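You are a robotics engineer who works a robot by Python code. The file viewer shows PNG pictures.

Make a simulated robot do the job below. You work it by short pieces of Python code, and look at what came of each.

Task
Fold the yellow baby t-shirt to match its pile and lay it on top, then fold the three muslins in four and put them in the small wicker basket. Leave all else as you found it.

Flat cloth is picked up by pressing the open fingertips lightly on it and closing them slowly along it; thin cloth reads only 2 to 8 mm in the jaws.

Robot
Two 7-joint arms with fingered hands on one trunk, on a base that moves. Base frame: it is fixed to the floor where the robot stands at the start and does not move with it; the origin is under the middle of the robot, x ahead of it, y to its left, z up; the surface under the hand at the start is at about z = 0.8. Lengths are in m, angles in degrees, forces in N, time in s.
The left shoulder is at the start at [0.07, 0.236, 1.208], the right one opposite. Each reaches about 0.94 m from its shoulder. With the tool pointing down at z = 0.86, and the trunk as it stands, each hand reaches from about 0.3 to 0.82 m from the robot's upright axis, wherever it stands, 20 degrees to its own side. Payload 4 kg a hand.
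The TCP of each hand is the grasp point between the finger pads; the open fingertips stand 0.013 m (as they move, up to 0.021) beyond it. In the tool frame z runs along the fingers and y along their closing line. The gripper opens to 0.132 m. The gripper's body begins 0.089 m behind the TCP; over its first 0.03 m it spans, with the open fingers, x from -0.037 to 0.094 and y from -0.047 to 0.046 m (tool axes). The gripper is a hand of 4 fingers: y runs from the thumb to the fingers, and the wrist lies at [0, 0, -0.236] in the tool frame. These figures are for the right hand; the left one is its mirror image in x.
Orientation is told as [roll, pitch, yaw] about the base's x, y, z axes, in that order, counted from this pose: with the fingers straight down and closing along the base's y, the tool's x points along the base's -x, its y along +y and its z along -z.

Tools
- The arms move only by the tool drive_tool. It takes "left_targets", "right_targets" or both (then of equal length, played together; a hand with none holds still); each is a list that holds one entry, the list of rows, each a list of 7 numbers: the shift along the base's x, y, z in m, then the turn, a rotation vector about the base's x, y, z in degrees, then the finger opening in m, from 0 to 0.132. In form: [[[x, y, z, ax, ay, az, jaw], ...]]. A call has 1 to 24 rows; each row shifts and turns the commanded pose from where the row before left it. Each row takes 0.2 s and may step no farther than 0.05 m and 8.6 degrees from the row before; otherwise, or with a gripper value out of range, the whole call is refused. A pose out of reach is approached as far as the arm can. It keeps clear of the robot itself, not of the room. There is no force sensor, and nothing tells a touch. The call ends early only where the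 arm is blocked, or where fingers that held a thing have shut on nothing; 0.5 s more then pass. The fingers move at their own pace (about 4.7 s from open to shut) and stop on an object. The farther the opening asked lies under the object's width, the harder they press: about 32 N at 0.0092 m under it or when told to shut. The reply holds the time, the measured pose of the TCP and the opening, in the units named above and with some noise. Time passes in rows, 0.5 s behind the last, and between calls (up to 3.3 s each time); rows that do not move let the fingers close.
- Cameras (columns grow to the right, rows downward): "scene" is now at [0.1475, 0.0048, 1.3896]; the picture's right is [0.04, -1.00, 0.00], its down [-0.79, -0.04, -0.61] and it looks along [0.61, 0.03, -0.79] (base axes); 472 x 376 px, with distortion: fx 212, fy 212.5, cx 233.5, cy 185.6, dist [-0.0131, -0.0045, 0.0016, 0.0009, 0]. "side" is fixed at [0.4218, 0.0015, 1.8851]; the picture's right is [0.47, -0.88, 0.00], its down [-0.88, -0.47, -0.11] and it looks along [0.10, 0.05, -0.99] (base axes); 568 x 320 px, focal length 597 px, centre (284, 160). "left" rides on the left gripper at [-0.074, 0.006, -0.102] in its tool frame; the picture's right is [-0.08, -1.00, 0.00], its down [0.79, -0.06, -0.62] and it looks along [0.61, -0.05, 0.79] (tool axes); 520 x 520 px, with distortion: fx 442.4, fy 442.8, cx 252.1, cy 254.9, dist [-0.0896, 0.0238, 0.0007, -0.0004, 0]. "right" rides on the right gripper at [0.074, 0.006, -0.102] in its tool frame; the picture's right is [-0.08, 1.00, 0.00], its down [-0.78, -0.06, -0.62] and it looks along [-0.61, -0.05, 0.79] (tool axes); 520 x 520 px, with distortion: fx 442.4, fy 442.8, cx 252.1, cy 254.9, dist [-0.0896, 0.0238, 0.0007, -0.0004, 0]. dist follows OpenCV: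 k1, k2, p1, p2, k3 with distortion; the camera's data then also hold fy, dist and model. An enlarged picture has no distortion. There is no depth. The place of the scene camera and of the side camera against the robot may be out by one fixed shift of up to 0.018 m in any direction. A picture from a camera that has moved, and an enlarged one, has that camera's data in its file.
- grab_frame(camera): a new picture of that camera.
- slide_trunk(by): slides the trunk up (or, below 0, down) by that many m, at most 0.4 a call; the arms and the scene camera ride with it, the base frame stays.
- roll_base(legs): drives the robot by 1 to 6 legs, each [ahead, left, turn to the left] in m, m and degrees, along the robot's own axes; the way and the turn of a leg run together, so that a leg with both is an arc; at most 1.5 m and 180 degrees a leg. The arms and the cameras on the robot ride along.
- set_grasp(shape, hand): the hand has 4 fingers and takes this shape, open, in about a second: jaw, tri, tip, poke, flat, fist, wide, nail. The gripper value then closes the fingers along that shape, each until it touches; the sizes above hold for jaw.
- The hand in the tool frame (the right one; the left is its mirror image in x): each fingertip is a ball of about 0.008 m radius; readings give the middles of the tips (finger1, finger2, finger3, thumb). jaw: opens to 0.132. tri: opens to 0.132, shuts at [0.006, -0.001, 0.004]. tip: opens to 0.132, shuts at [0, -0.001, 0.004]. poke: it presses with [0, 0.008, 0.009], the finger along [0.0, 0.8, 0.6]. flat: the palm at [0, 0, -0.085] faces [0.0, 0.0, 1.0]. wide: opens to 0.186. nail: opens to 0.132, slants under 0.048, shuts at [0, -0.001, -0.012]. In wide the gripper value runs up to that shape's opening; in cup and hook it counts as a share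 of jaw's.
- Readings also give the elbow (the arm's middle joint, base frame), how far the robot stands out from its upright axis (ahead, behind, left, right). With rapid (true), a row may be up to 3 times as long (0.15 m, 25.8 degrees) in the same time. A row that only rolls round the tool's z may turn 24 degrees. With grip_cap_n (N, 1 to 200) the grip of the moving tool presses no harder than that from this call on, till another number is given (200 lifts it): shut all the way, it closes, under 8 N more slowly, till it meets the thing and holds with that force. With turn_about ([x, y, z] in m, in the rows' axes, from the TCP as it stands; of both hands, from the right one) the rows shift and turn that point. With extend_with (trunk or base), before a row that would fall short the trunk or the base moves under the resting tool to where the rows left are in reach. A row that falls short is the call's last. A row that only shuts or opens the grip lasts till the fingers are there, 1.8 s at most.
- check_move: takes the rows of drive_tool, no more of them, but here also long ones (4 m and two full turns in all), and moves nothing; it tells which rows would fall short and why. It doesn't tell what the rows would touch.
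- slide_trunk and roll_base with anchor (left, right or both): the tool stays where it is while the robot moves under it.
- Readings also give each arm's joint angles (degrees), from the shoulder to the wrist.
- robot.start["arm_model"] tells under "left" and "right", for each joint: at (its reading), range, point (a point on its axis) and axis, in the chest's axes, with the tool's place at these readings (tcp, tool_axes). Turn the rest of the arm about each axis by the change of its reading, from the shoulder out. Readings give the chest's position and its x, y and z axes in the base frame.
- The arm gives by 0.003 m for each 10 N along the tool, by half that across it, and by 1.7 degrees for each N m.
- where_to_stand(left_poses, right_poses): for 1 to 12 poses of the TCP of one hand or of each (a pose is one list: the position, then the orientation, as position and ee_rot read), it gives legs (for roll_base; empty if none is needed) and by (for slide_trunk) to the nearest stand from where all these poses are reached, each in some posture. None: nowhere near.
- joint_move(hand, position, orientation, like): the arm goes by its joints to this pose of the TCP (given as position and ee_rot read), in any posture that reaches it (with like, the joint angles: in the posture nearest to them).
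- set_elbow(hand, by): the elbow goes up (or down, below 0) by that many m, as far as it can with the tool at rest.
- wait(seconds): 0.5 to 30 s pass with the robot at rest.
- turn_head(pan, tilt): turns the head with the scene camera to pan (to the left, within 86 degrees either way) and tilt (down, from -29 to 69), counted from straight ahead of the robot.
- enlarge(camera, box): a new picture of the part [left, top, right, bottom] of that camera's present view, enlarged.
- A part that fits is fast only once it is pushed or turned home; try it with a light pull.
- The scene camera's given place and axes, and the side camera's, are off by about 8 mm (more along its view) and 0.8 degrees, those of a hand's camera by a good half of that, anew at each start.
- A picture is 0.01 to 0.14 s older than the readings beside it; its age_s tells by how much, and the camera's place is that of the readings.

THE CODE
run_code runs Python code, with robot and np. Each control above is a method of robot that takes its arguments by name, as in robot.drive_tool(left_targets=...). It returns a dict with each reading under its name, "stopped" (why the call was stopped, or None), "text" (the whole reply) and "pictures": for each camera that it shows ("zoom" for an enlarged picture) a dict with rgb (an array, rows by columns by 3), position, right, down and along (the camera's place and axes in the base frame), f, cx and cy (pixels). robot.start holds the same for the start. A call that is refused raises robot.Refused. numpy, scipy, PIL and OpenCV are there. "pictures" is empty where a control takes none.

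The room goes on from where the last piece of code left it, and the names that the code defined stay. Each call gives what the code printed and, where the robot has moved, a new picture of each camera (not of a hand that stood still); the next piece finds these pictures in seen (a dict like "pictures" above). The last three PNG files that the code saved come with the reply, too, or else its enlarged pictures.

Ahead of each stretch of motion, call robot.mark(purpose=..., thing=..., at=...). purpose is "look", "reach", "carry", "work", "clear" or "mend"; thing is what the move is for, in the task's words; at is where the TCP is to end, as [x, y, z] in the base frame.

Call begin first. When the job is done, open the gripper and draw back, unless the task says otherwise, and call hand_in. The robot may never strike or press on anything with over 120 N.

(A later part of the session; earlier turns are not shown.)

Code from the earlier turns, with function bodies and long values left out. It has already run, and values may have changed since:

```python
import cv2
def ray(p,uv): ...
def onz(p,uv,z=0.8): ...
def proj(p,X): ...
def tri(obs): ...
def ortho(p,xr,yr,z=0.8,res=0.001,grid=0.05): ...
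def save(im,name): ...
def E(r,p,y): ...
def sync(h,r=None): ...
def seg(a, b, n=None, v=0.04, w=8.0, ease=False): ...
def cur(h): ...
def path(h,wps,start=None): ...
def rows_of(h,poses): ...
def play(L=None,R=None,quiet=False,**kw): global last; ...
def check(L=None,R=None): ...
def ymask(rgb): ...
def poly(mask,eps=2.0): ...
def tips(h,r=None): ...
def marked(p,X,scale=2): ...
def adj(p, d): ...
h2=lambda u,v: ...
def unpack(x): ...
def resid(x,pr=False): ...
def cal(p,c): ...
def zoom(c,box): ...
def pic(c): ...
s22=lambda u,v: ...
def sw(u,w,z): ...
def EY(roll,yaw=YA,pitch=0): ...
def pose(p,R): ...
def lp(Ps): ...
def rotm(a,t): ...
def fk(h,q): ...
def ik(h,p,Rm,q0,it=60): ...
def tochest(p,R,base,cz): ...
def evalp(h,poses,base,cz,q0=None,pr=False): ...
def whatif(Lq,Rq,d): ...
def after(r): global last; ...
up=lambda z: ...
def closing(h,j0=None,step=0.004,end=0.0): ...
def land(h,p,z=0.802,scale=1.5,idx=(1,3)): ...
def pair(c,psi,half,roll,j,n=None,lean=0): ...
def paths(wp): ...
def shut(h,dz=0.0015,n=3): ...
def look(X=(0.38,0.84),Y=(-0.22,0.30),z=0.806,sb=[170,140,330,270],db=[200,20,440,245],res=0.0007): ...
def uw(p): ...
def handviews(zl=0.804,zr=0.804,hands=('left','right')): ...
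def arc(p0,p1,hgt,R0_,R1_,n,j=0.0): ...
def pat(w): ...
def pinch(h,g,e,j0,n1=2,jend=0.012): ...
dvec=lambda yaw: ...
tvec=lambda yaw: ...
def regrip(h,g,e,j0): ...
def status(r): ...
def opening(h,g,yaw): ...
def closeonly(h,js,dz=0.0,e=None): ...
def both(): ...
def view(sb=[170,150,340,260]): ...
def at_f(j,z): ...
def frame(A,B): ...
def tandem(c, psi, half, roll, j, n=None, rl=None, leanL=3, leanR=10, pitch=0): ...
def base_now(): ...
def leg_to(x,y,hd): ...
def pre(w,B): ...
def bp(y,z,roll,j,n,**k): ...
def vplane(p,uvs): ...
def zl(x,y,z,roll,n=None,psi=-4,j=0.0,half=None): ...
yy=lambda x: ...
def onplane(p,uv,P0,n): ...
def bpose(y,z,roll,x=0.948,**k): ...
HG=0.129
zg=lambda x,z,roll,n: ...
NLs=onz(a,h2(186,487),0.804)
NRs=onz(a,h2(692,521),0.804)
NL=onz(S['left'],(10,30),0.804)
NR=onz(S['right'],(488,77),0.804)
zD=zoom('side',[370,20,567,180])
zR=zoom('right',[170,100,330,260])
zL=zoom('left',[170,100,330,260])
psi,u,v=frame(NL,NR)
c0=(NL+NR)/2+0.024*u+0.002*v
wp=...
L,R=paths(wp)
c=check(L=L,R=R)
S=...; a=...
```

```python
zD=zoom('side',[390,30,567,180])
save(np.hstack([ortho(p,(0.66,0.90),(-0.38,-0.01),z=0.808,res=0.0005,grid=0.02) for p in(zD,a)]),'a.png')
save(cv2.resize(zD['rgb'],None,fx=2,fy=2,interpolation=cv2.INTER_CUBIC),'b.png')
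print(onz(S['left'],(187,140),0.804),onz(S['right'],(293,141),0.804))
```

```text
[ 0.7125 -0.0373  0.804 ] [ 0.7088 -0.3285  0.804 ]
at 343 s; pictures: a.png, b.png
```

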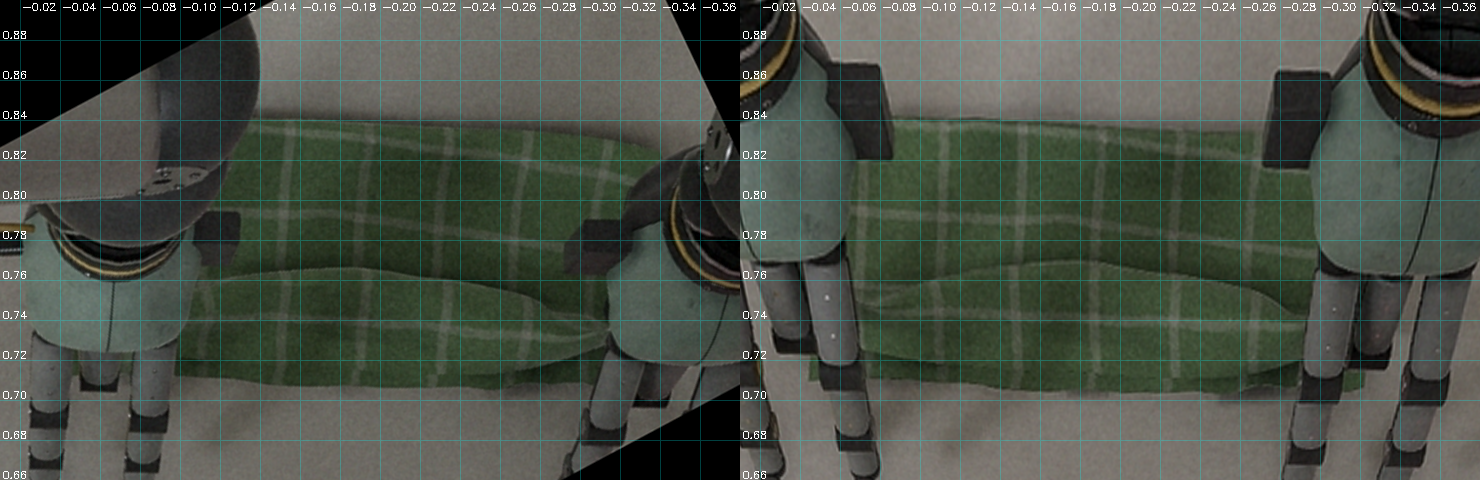

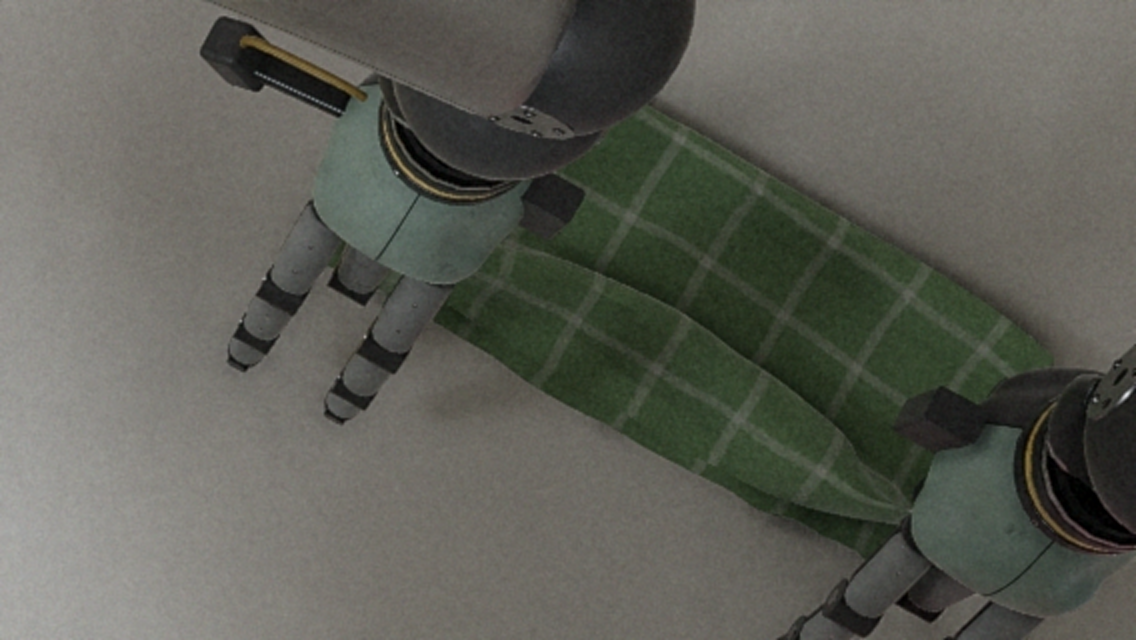

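```python
yc=-0.1835
zg=lambda x,z,roll,n,ps:pair([x,yc-(x-0.73)*0.03,z],ps,HG,roll,0.0,n)
wp=[zg(0.76,0.885,-2,2,-1),zg(0.815,0.925,-3,2,0),zg(0.868,0.925,-3,3,3)]
robot.mark(purpose='mend',thing='green muslin',at=list(wp[-1][0][0].round(3)))
L,R=paths(wp)
c=check(L=L,R=R)
if 'every row' in c['text']:
    r=play(L=L,R=R)
    S=both();a=view([165,130,325,260])
    zD=zoom('side',[370,0,567,180])
    save(np.hstack([ortho(p,(0.66,0.92),(-0.38,-0.01),z=0.804,res=0.0005,grid=0.02) for p in(zD,a)]),'b.png')
```

```text
every row is in reach
left fingertips at the last pose, as now bent (base frame): [[0.783, -0.041, 0.917], [0.856, -0.06, 0.922], [0.786, -0.087, 0.917], [0.873, -0.059, 0.922]]
right fingertips at the last pose, as now bent (base frame): [[0.799, -0.344, 0.918], [0.87, -0.317, 0.921], [0.797, -0.298, 0.917], [0.886, -0.316, 0.923]]
left pos [0.8617, -0.0599, 0.9242] rot [-3.1, 0.0, 92.8] w 0.0061 err [ 0.0005 -0.0011 -0.0008] tip bottoms [0.9079 0.9128 0.9072 0.9115]
right pos [0.8766, -0.3165, 0.9243] rot [-3.1, 0.0, 93.1] w 0.0078 err [ 0.0018 -0.     -0.0007] tip bottoms [0.9081 0.9129 0.9086 0.9123]
t 344.7 stopped None base [0.2551, -0.1927, 0.1] chest [0.2593, -0.1932, 1.2092]
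at 345 s; pictures: scene, right, left, side, c.png, a.png, b.png
```

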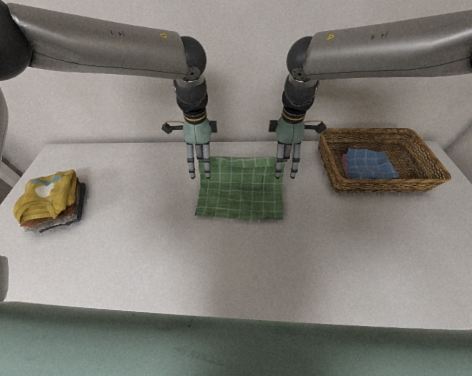

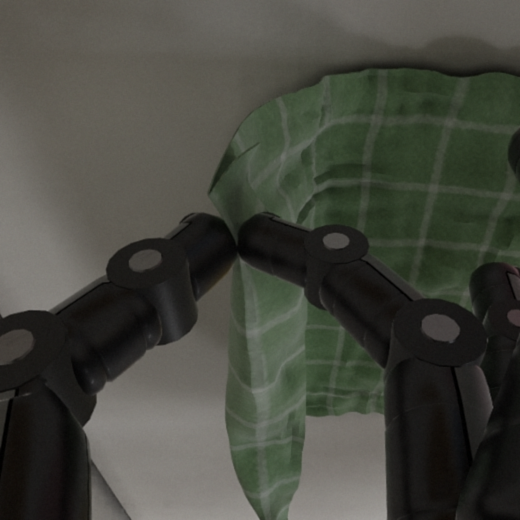

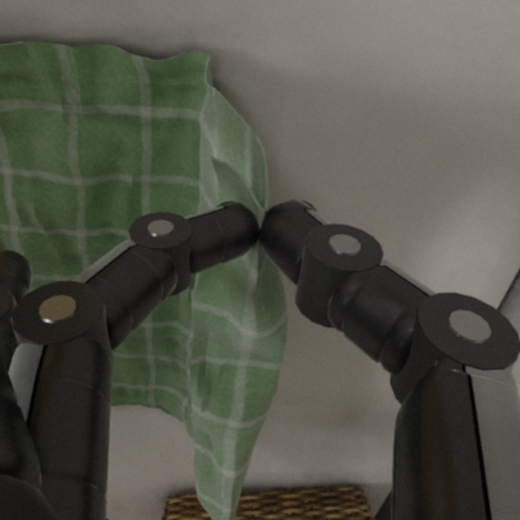

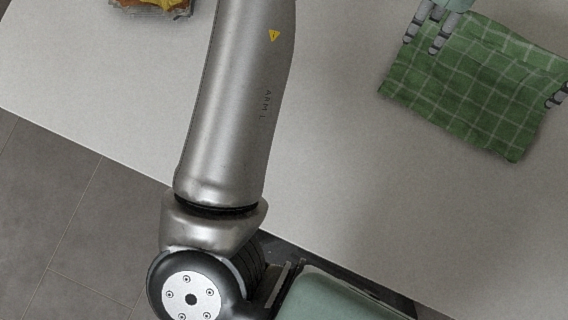

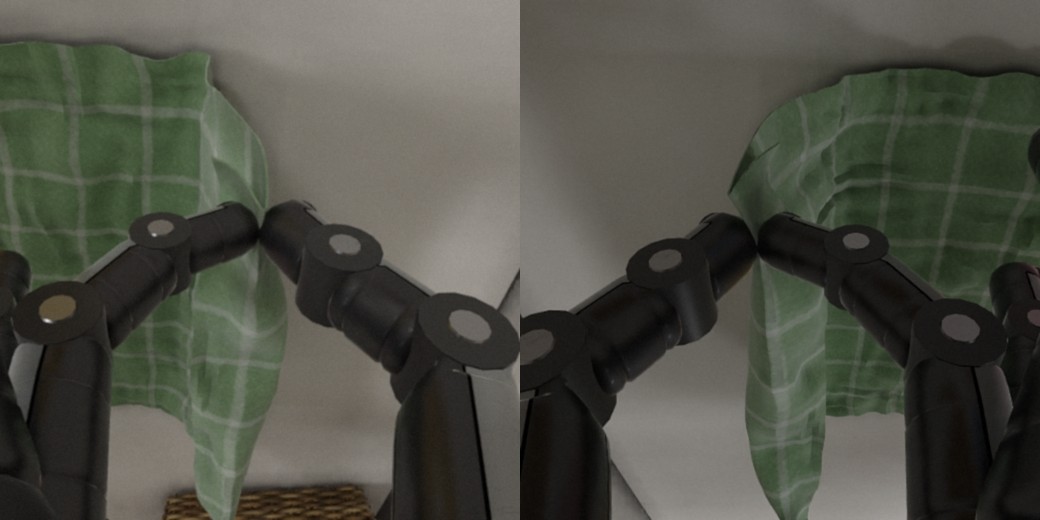

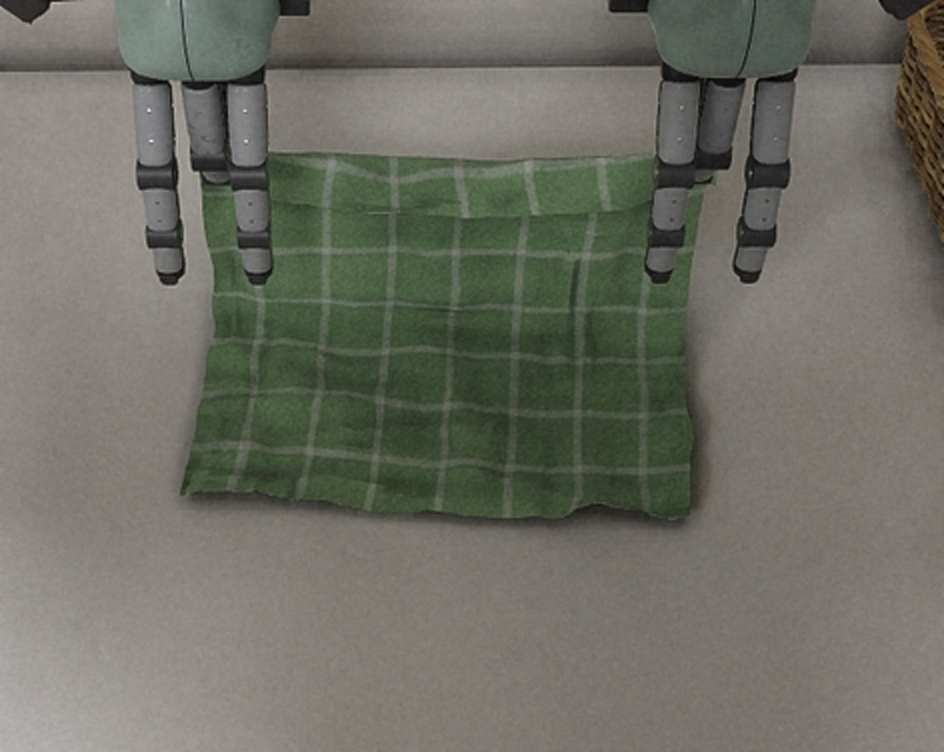

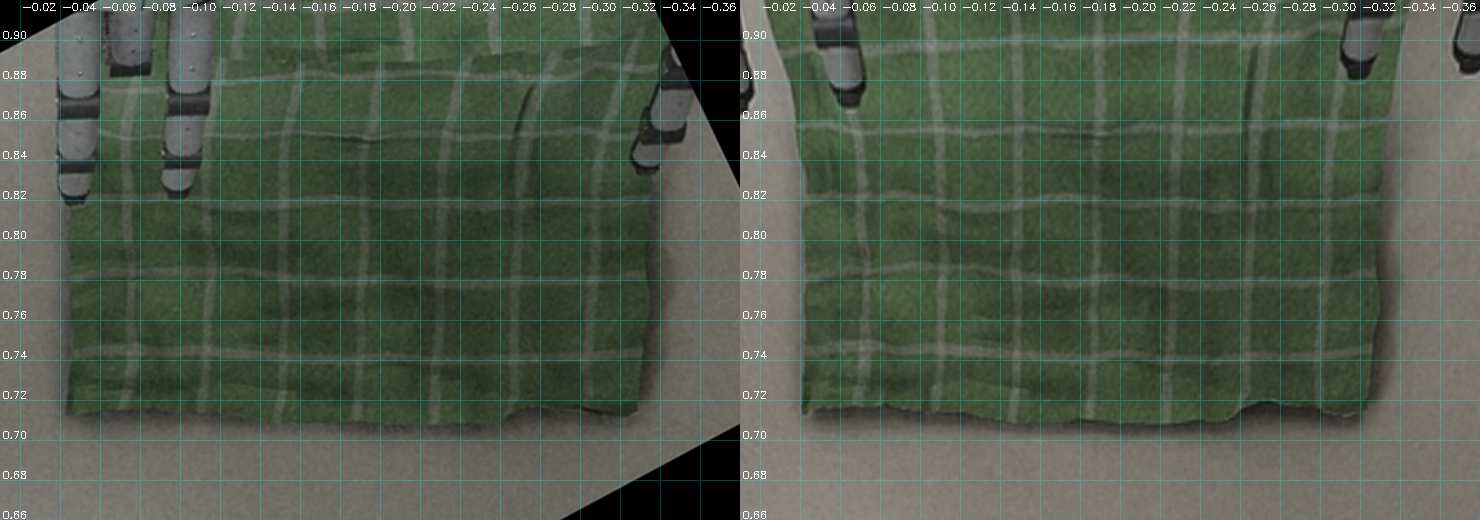

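```python
yc=-0.183
zg=lambda x,z,roll,n,ps:pair([x,yc-(x-0.73)*0.02,z],ps,HG,roll,0.0,n)
wp=[zg(0.853,0.908,-3,2,1),zg(0.805,0.893,-2,2,0),zg(0.763,0.864,-2,2,0),zg(0.735,0.834,-1,3,0)]
robot.mark(purpose='work',thing='green muslin',at=list(wp[-1][0][0].round(3)))
L,R=paths(wp)
c=check(L=L,R=R)
if 'every row' in c['text']:
    r=play(L=L,R=R)
    S=both();a=view([175,150,315,250])
    zD=zoom('side',[390,20,567,180])
    save(np.hstack([ortho(p,(0.66,0.90),(-0.38,-0.01),z=0.808,res=0.0005,grid=0.02) for p in(zD,a)]),'b.png')
```

```text
every row is in reach
left fingertips at the last pose, as now bent (base frame): [[0.657, -0.032, 0.828], [0.729, -0.055, 0.831], [0.658, -0.078, 0.828], [0.746, -0.055, 0.831]]
right fingertips at the last pose, as now bent (base frame): [[0.658, -0.335, 0.829], [0.73, -0.312, 0.831], [0.658, -0.289, 0.828], [0.746, -0.312, 0.832]]
left pos [0.7354, -0.0547, 0.8339] rot [-0.8, 0.1, 90.2] w 0.0061 err [ 0.0004 -0.0006 -0.0001] tip bottoms [0.8207 0.8227 0.8201 0.8208]
right pos [0.7363, -0.3129, 0.8334] rot [-0.8, -0.2, 89.7] w 0.0078 err [ 0.0013 -0.0008 -0.0006] tip bottoms [0.8202 0.8222 0.8209 0.821 ]
t 347.4 stopped None base [0.2551, -0.1927, 0.1] chest [0.2581, -0.1933, 1.2083]
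at 347 s; pictures: scene, right, left, side, c.png, a.png, b.png
```

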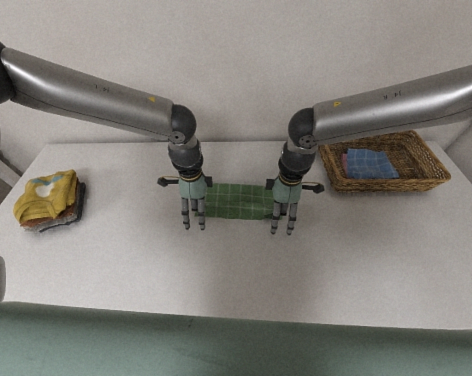

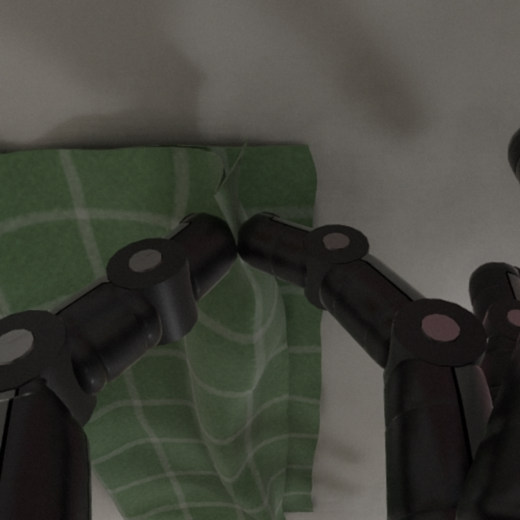

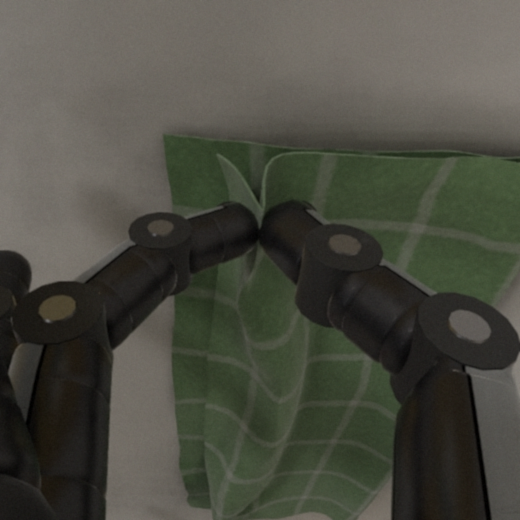

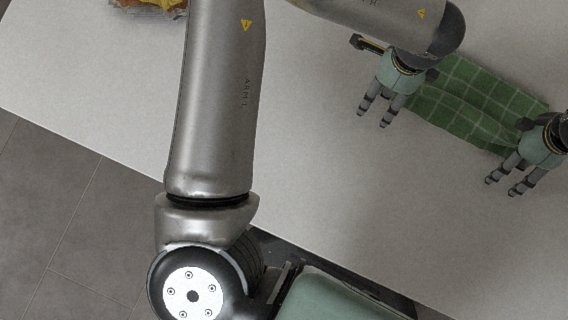

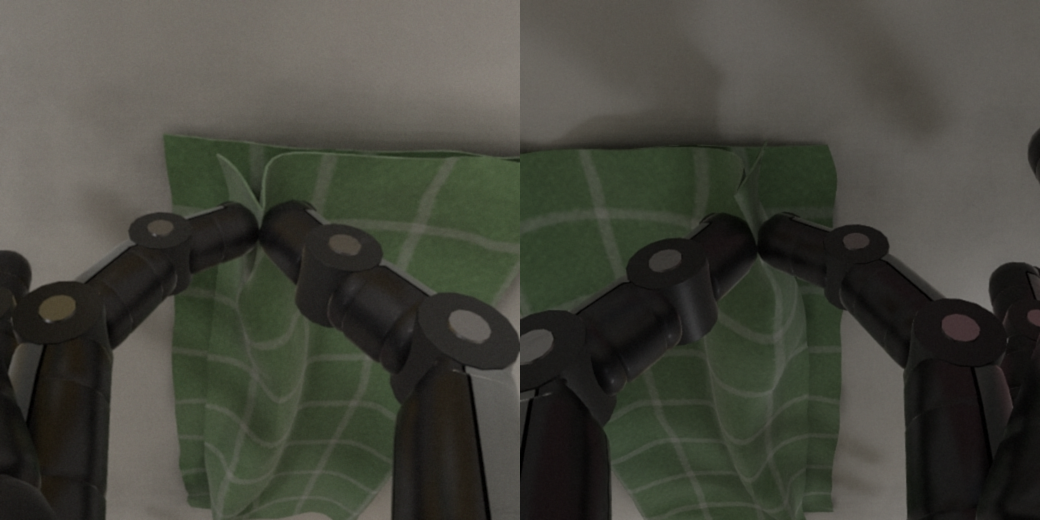

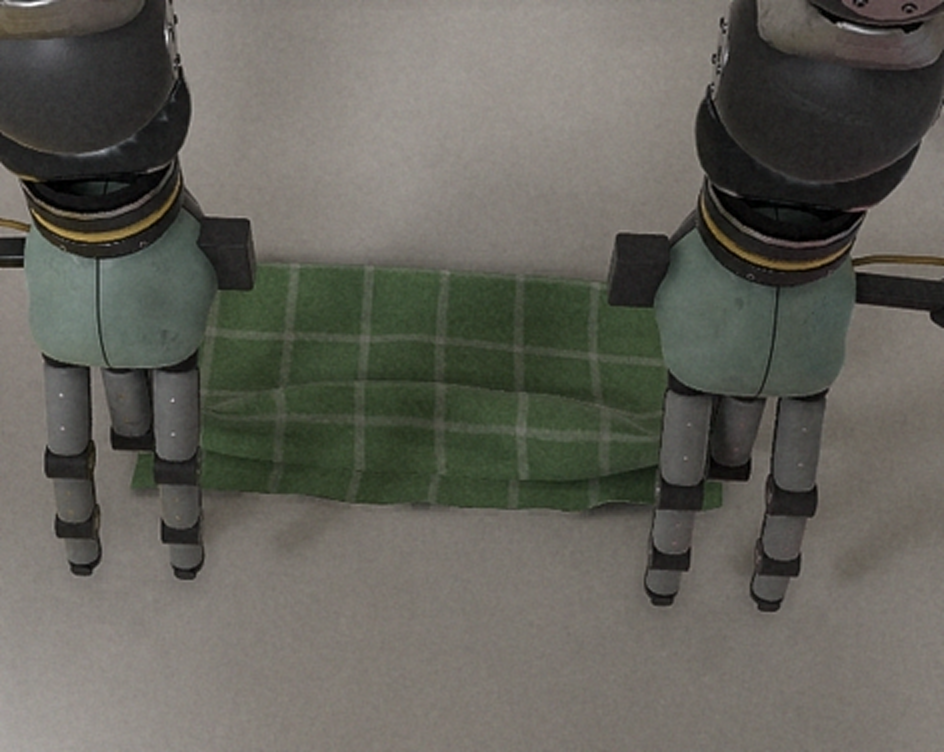

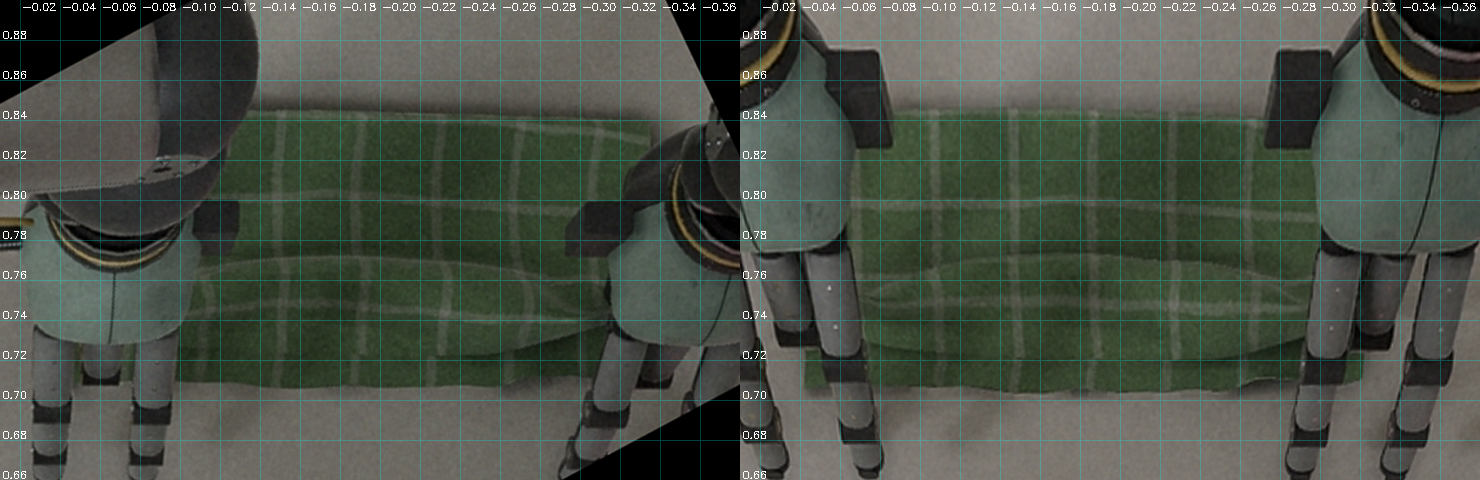

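```python
zg=lambda x,z,roll,n,j=0.0:pair([x,-0.1825,z],0.3,HG,roll,j,n)
wp=[zg(0.716,0.833,-1,2),zg(0.719,0.822,-1,2),zg(0.723,0.8155,-1,2)]
robot.mark(purpose='work',thing='green muslin',at=list(wp[-1][0][0].round(3)))
L,R=paths(wp)
r=play(L=L,R=R)
S=both();a=view([175,150,315,250])
zR=zoom('right',[150,110,350,310]);zL=zoom('left',[150,110,350,310])
save(np.hstack([zL['rgb'],zR['rgb']]),'b.png')
```

```text
left pos [0.7233, -0.0548, 0.8152] rot [-0.8, 0.1, 90.2] w 0.0061 err [ 0.001  -0.0013 -0.0003] tip bottoms [0.802  0.804  0.8014 0.8021]
right pos [0.7258, -0.3113, 0.8154] rot [-0.7, -0.2, 90.2] w 0.0078 err [ 0.0021  0.0002 -0.0001] tip bottoms [0.8024 0.8042 0.803  0.803 ]
t 349.0 stopped None base [0.2551, -0.1927, 0.1] chest [0.2583, -0.1932, 1.2087]
at 349 s; pictures: scene, right, left, side, c.png, a.png, b.png
```

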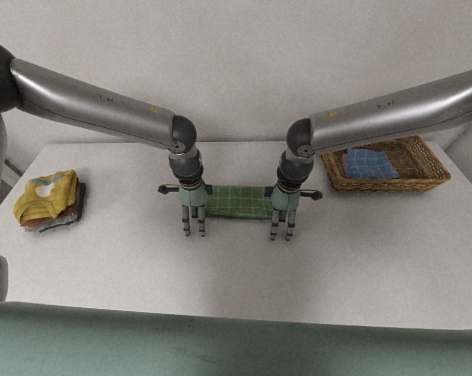

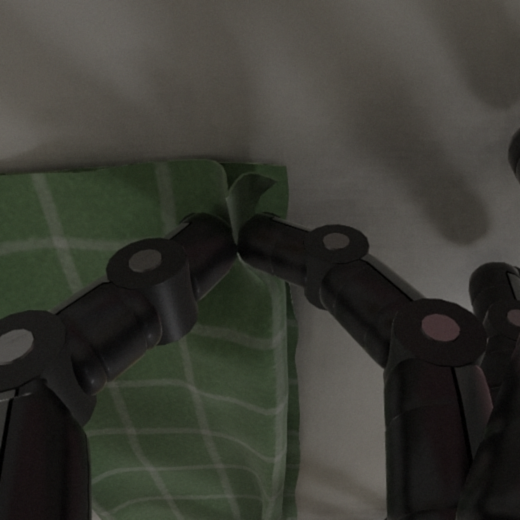

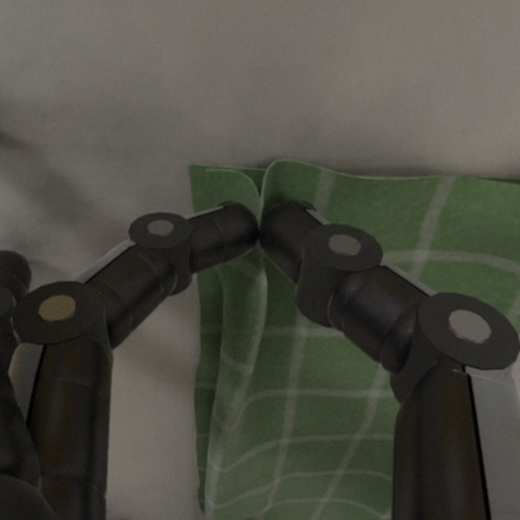

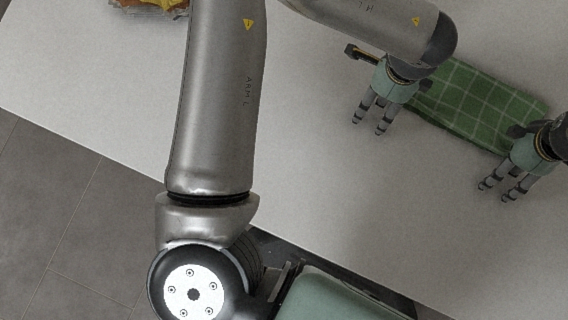

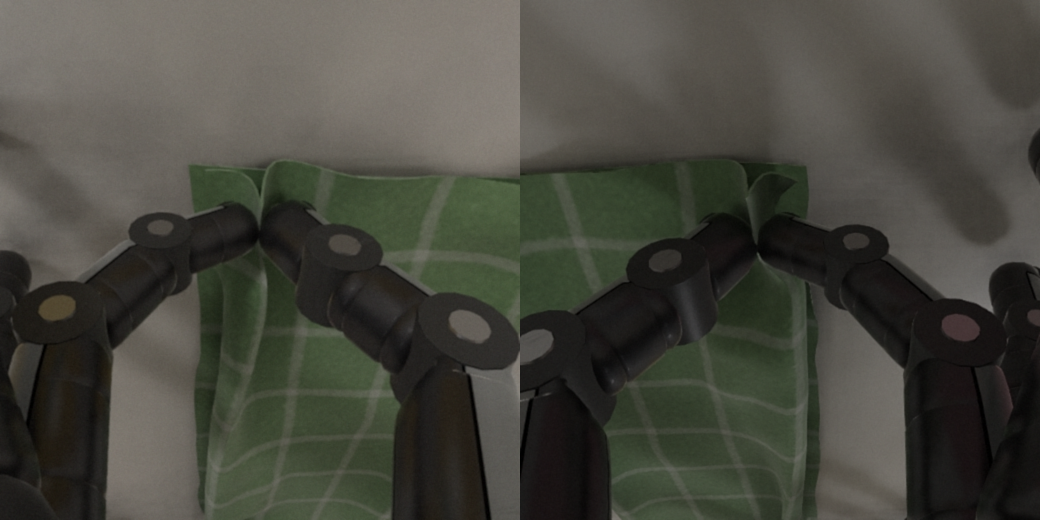

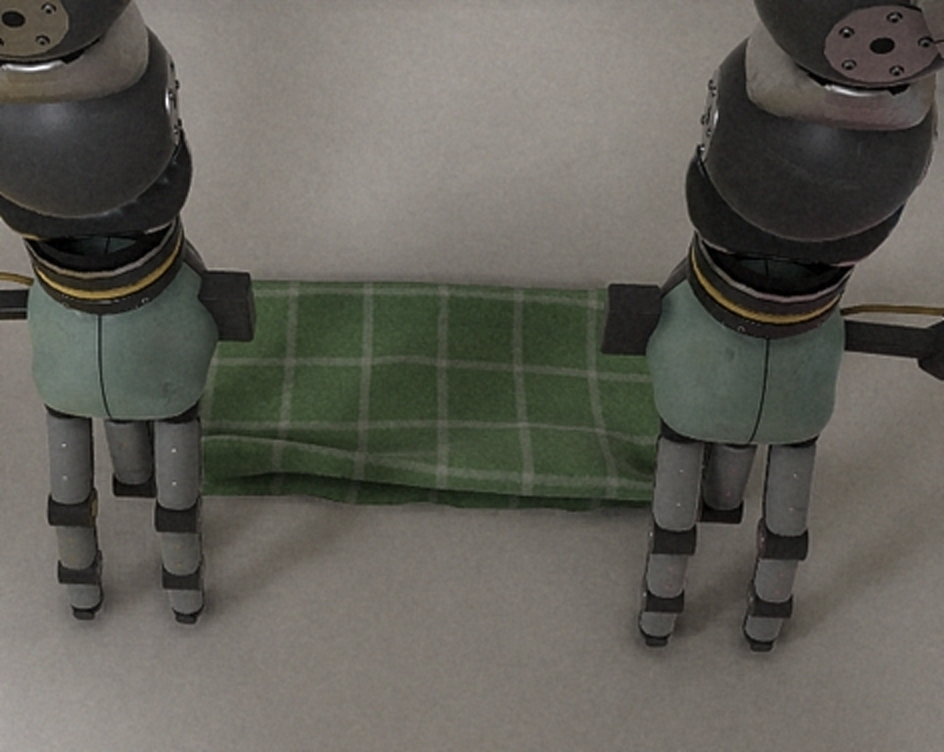

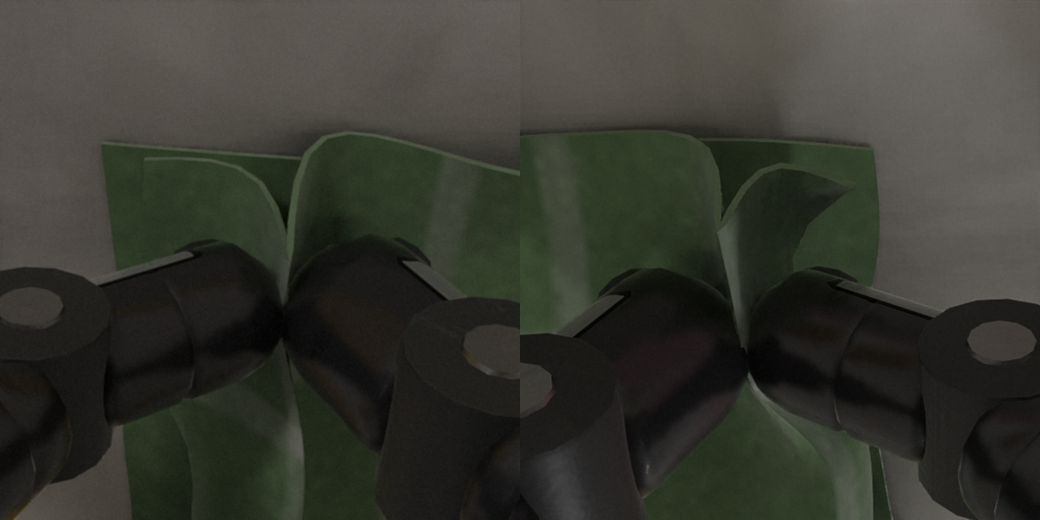

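```python
wp=[zg(0.730,0.8152,-1,2),zg(0.7295,0.8140,-1,1,0.012),zg(0.7280,0.8138,-1,1,0.016),zg(0.7265,0.8138,-1,1,0.020),zg(0.725,0.8145,-1,1,0.024),zg(0.725,0.823,-1,1,0.028),zg(0.73,0.862,-1,3,0.034)]
robot.mark(purpose='clear',thing='green muslin',at=list(wp[-1][0][0].round(3)))
L,R=paths(wp)
r=play(L=L,R=R)
S=both();a=view([175,150,315,250])
save(np.hstack([ortho(S[h],(0.66,0.88),(-0.38,0.0),z=0.807,res=0.0006) for h in('left','right')]),'b.png')
```

```text
left pos [0.7292, -0.0554, 0.8616] rot [-0.8, 0.1, 90.1] w 0.0326 err [-0.0001 -0.0019 -0.0004] tip bottoms [0.864  0.8486 0.8641 0.8477]
right pos [0.7316, -0.3114, 0.8617] rot [-0.7, -0.2, 90.2] w 0.0333 err [ 0.0009  0.0001 -0.0003] tip bottoms [0.8652 0.8485 0.8642 0.8478]
t 351.6 stopped None base [0.2551, -0.1927, 0.1] chest [0.2579, -0.1935, 1.2092]
at 352 s; pictures: scene, right, left, side, c.png, a.png, b.png
```

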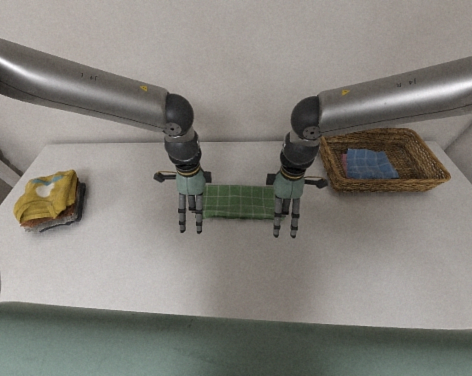

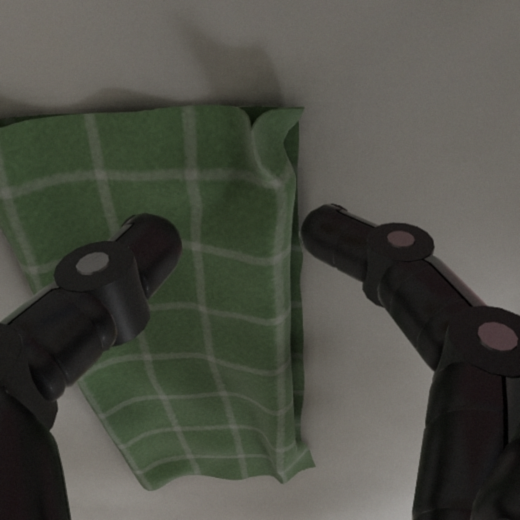

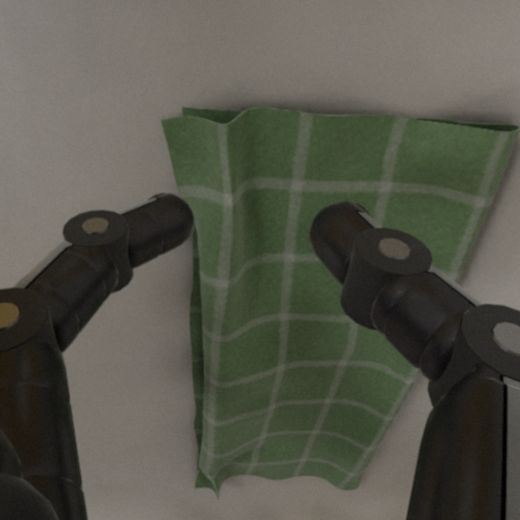

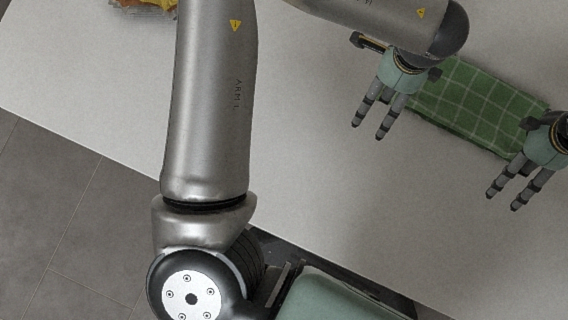

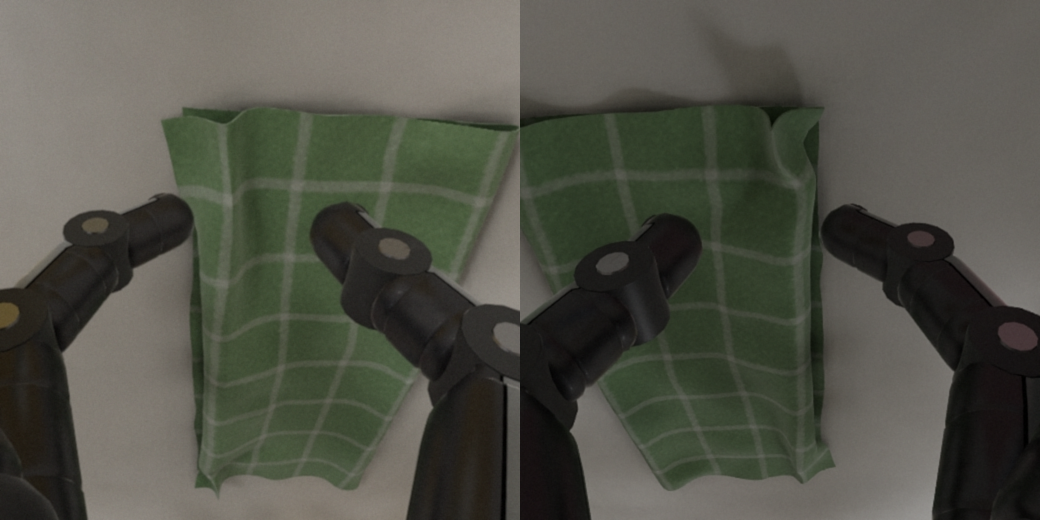

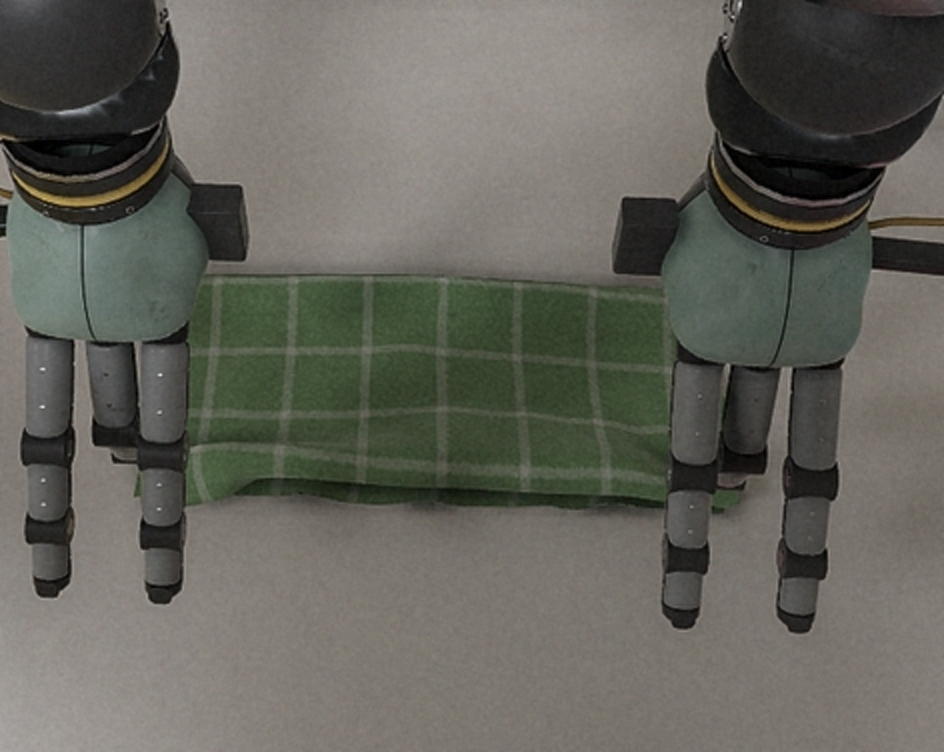

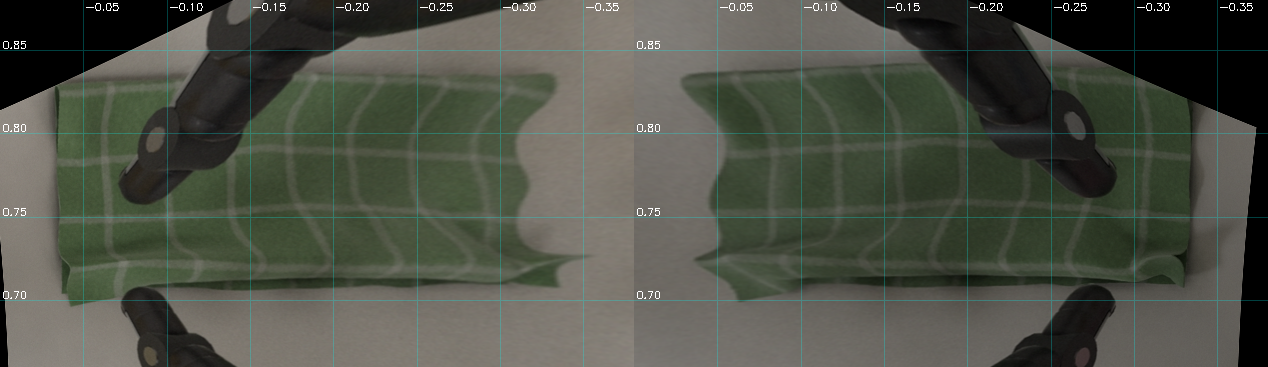

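```python
cm=np.array([0.772,-0.184,0]);ps2=0.0;HT=0.048
pL,RL,jl=cur('left');pR,RR,jr=cur('right')
hov=tandem(cm+up(0.85),ps2,HT,-2.4,0.044,rl=-1.0,leanL=5,leanR=11)
L=path('left',[(np.array([0.795,-0.08,0.885]),EY(0,45,2),0.04,6),(hov[0][0],hov[0][1],0.042,6)])
R=path('right',[(np.array([0.712,-0.278,0.885]),EY(0,43,-6),0.04,6),(hov[1][0],hov[1][1],0.044,6)])
robot.mark(purpose='reach',thing='green muslin',at=list(hov[0][0].round(3)))
c=check(L=L,R=R)
if 'every row' in c['text']:
    r=play(L=L,R=R)
    S=handviews(0.808,0.808)
    save(np.hstack([ortho(S[h],(0.66,0.88),(-0.38,0.0),z=0.807,res=0.0006) for h in('left','right')]),'b.png')
```

```text
every row is in reach
left fingertips at the last pose, as now bent (base frame): [[0.844, -0.083, 0.858], [0.82, -0.16, 0.845], [0.799, -0.082, 0.862], [0.82, -0.211, 0.846]]
right fingertips at the last pose, as now bent (base frame): [[0.7, -0.082, 0.853], [0.726, -0.159, 0.844], [0.746, -0.08, 0.862], [0.726, -0.211, 0.847]]
left pos [0.821, -0.185, 0.8498] rot [-0.9, 5.0, 0.0] w 0.0401 err [ 0.001  -0.001  -0.0002] tip bottoms [0.85   0.8365 0.8541 0.836 ]
right pos [0.7254, -0.184, 0.8498] rot [-2.4, -11.1, 0.3] w 0.0425 err [ 0.0014  0.     -0.0002] tip bottoms [0.8457 0.8358 0.8534 0.8381]
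t 354.8 stopped None base [0.255, -0.1927, 0.1] chest [0.2584, -0.1935, 1.2087]
at 355 s; pictures: scene, right, left, side, c.png, b.png
```

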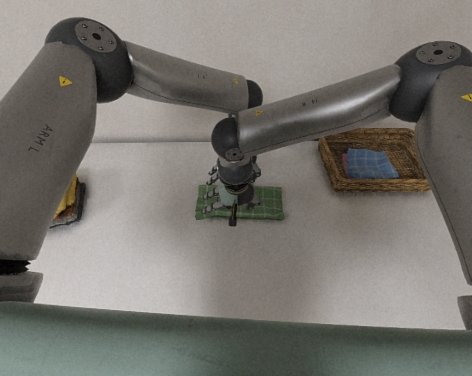

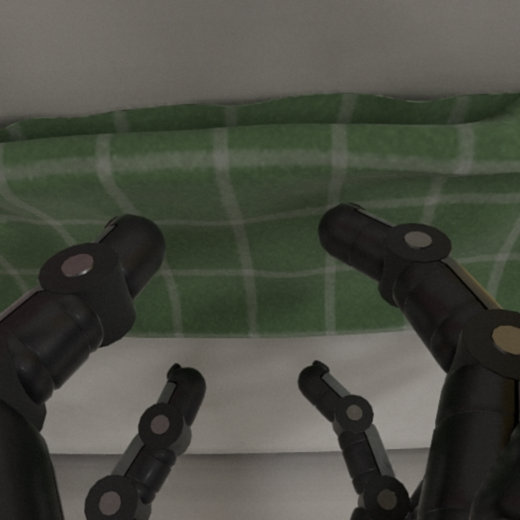

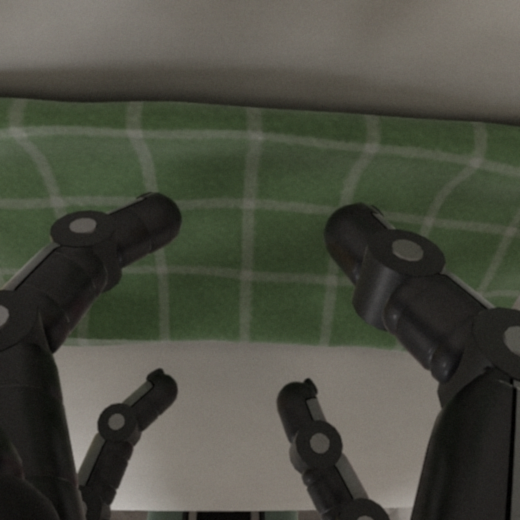

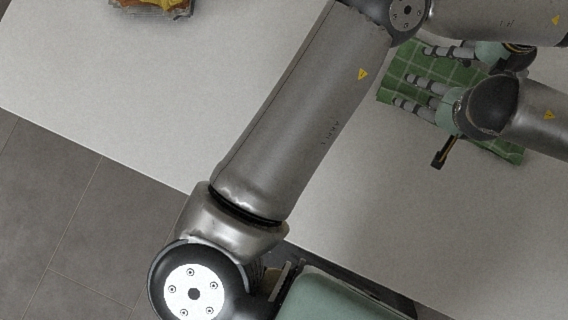

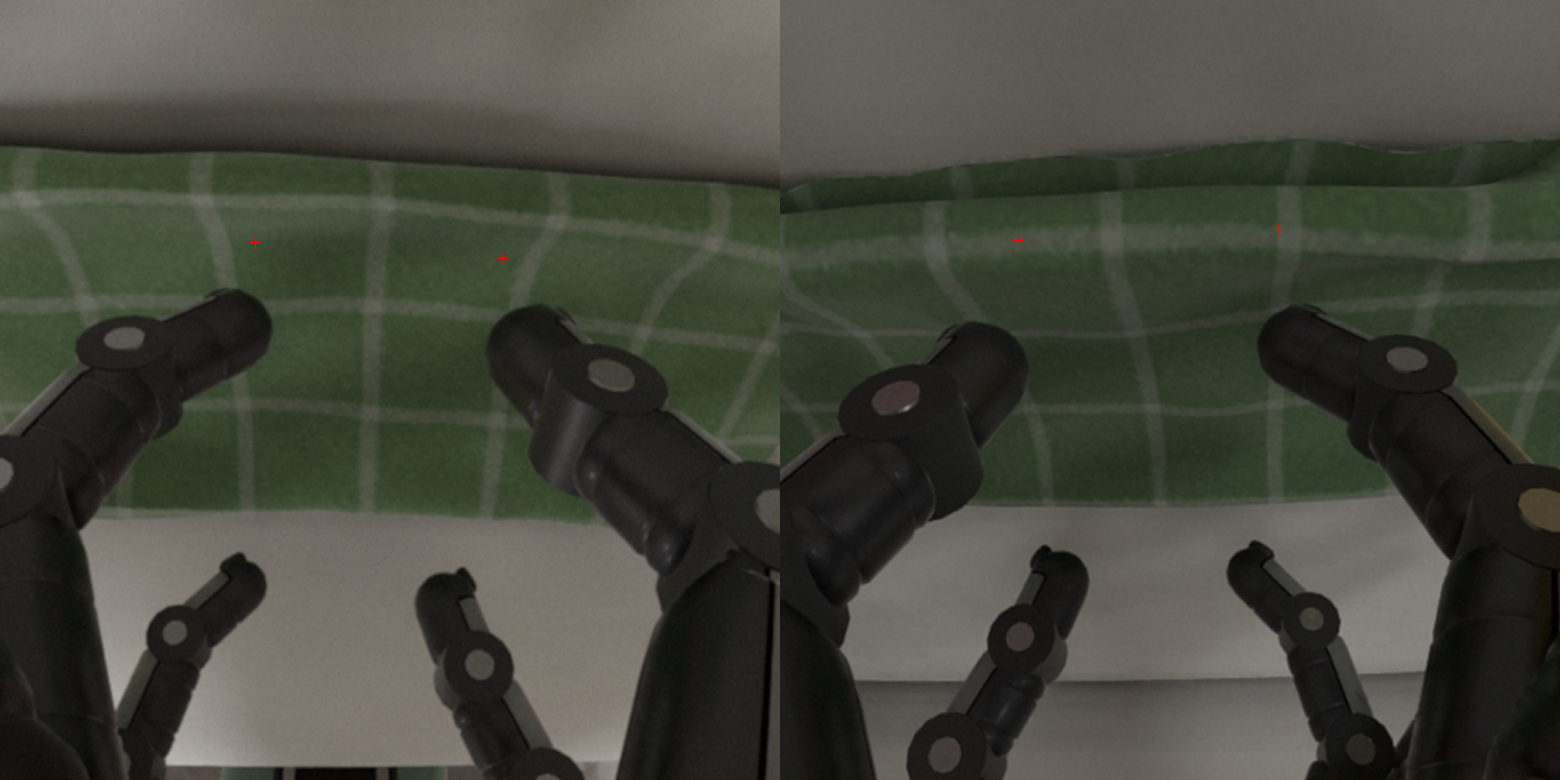

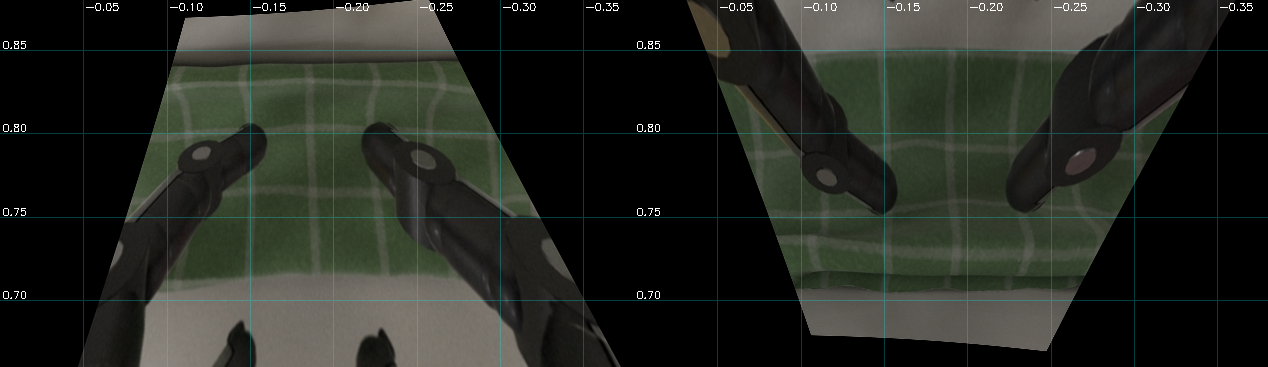

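```python
cm=np.array([0.777,-0.1865,0]);ps2=1.0
G=tandem(cm+up(0.8106),ps2,HT,-2.6,0.044,rl=-1.0,leanL=5,leanR=10)
L=pinch('left',G[0][0],G[0][1],0.044,n1=3,jend=0.020);R=pinch('right',G[1][0],G[1][1],0.044,n1=3,jend=0.020)
r=play(L=L,R=R)
S=both()
```

```text
left pos [0.8257, -0.1871, 0.8113] rot [-1.0, 4.9, 0.9] w 0.0139 err [ 0.0007 -0.0014  0.0007] tip bottoms [0.8007 0.8002 0.8031 0.7991]
right pos [0.7304, -0.1868, 0.8118] rot [-2.4, -10.1, 1.4] w 0.015 err [0.0014 0.0005 0.0012] tip bottoms [0.7972 0.8005 0.8052 0.8014]
t 359.1 stopped None base [0.2551, -0.1927, 0.1] chest [0.2579, -0.1933, 1.2103]
at 360 s; pictures: scene, right, left, side, c.png
```

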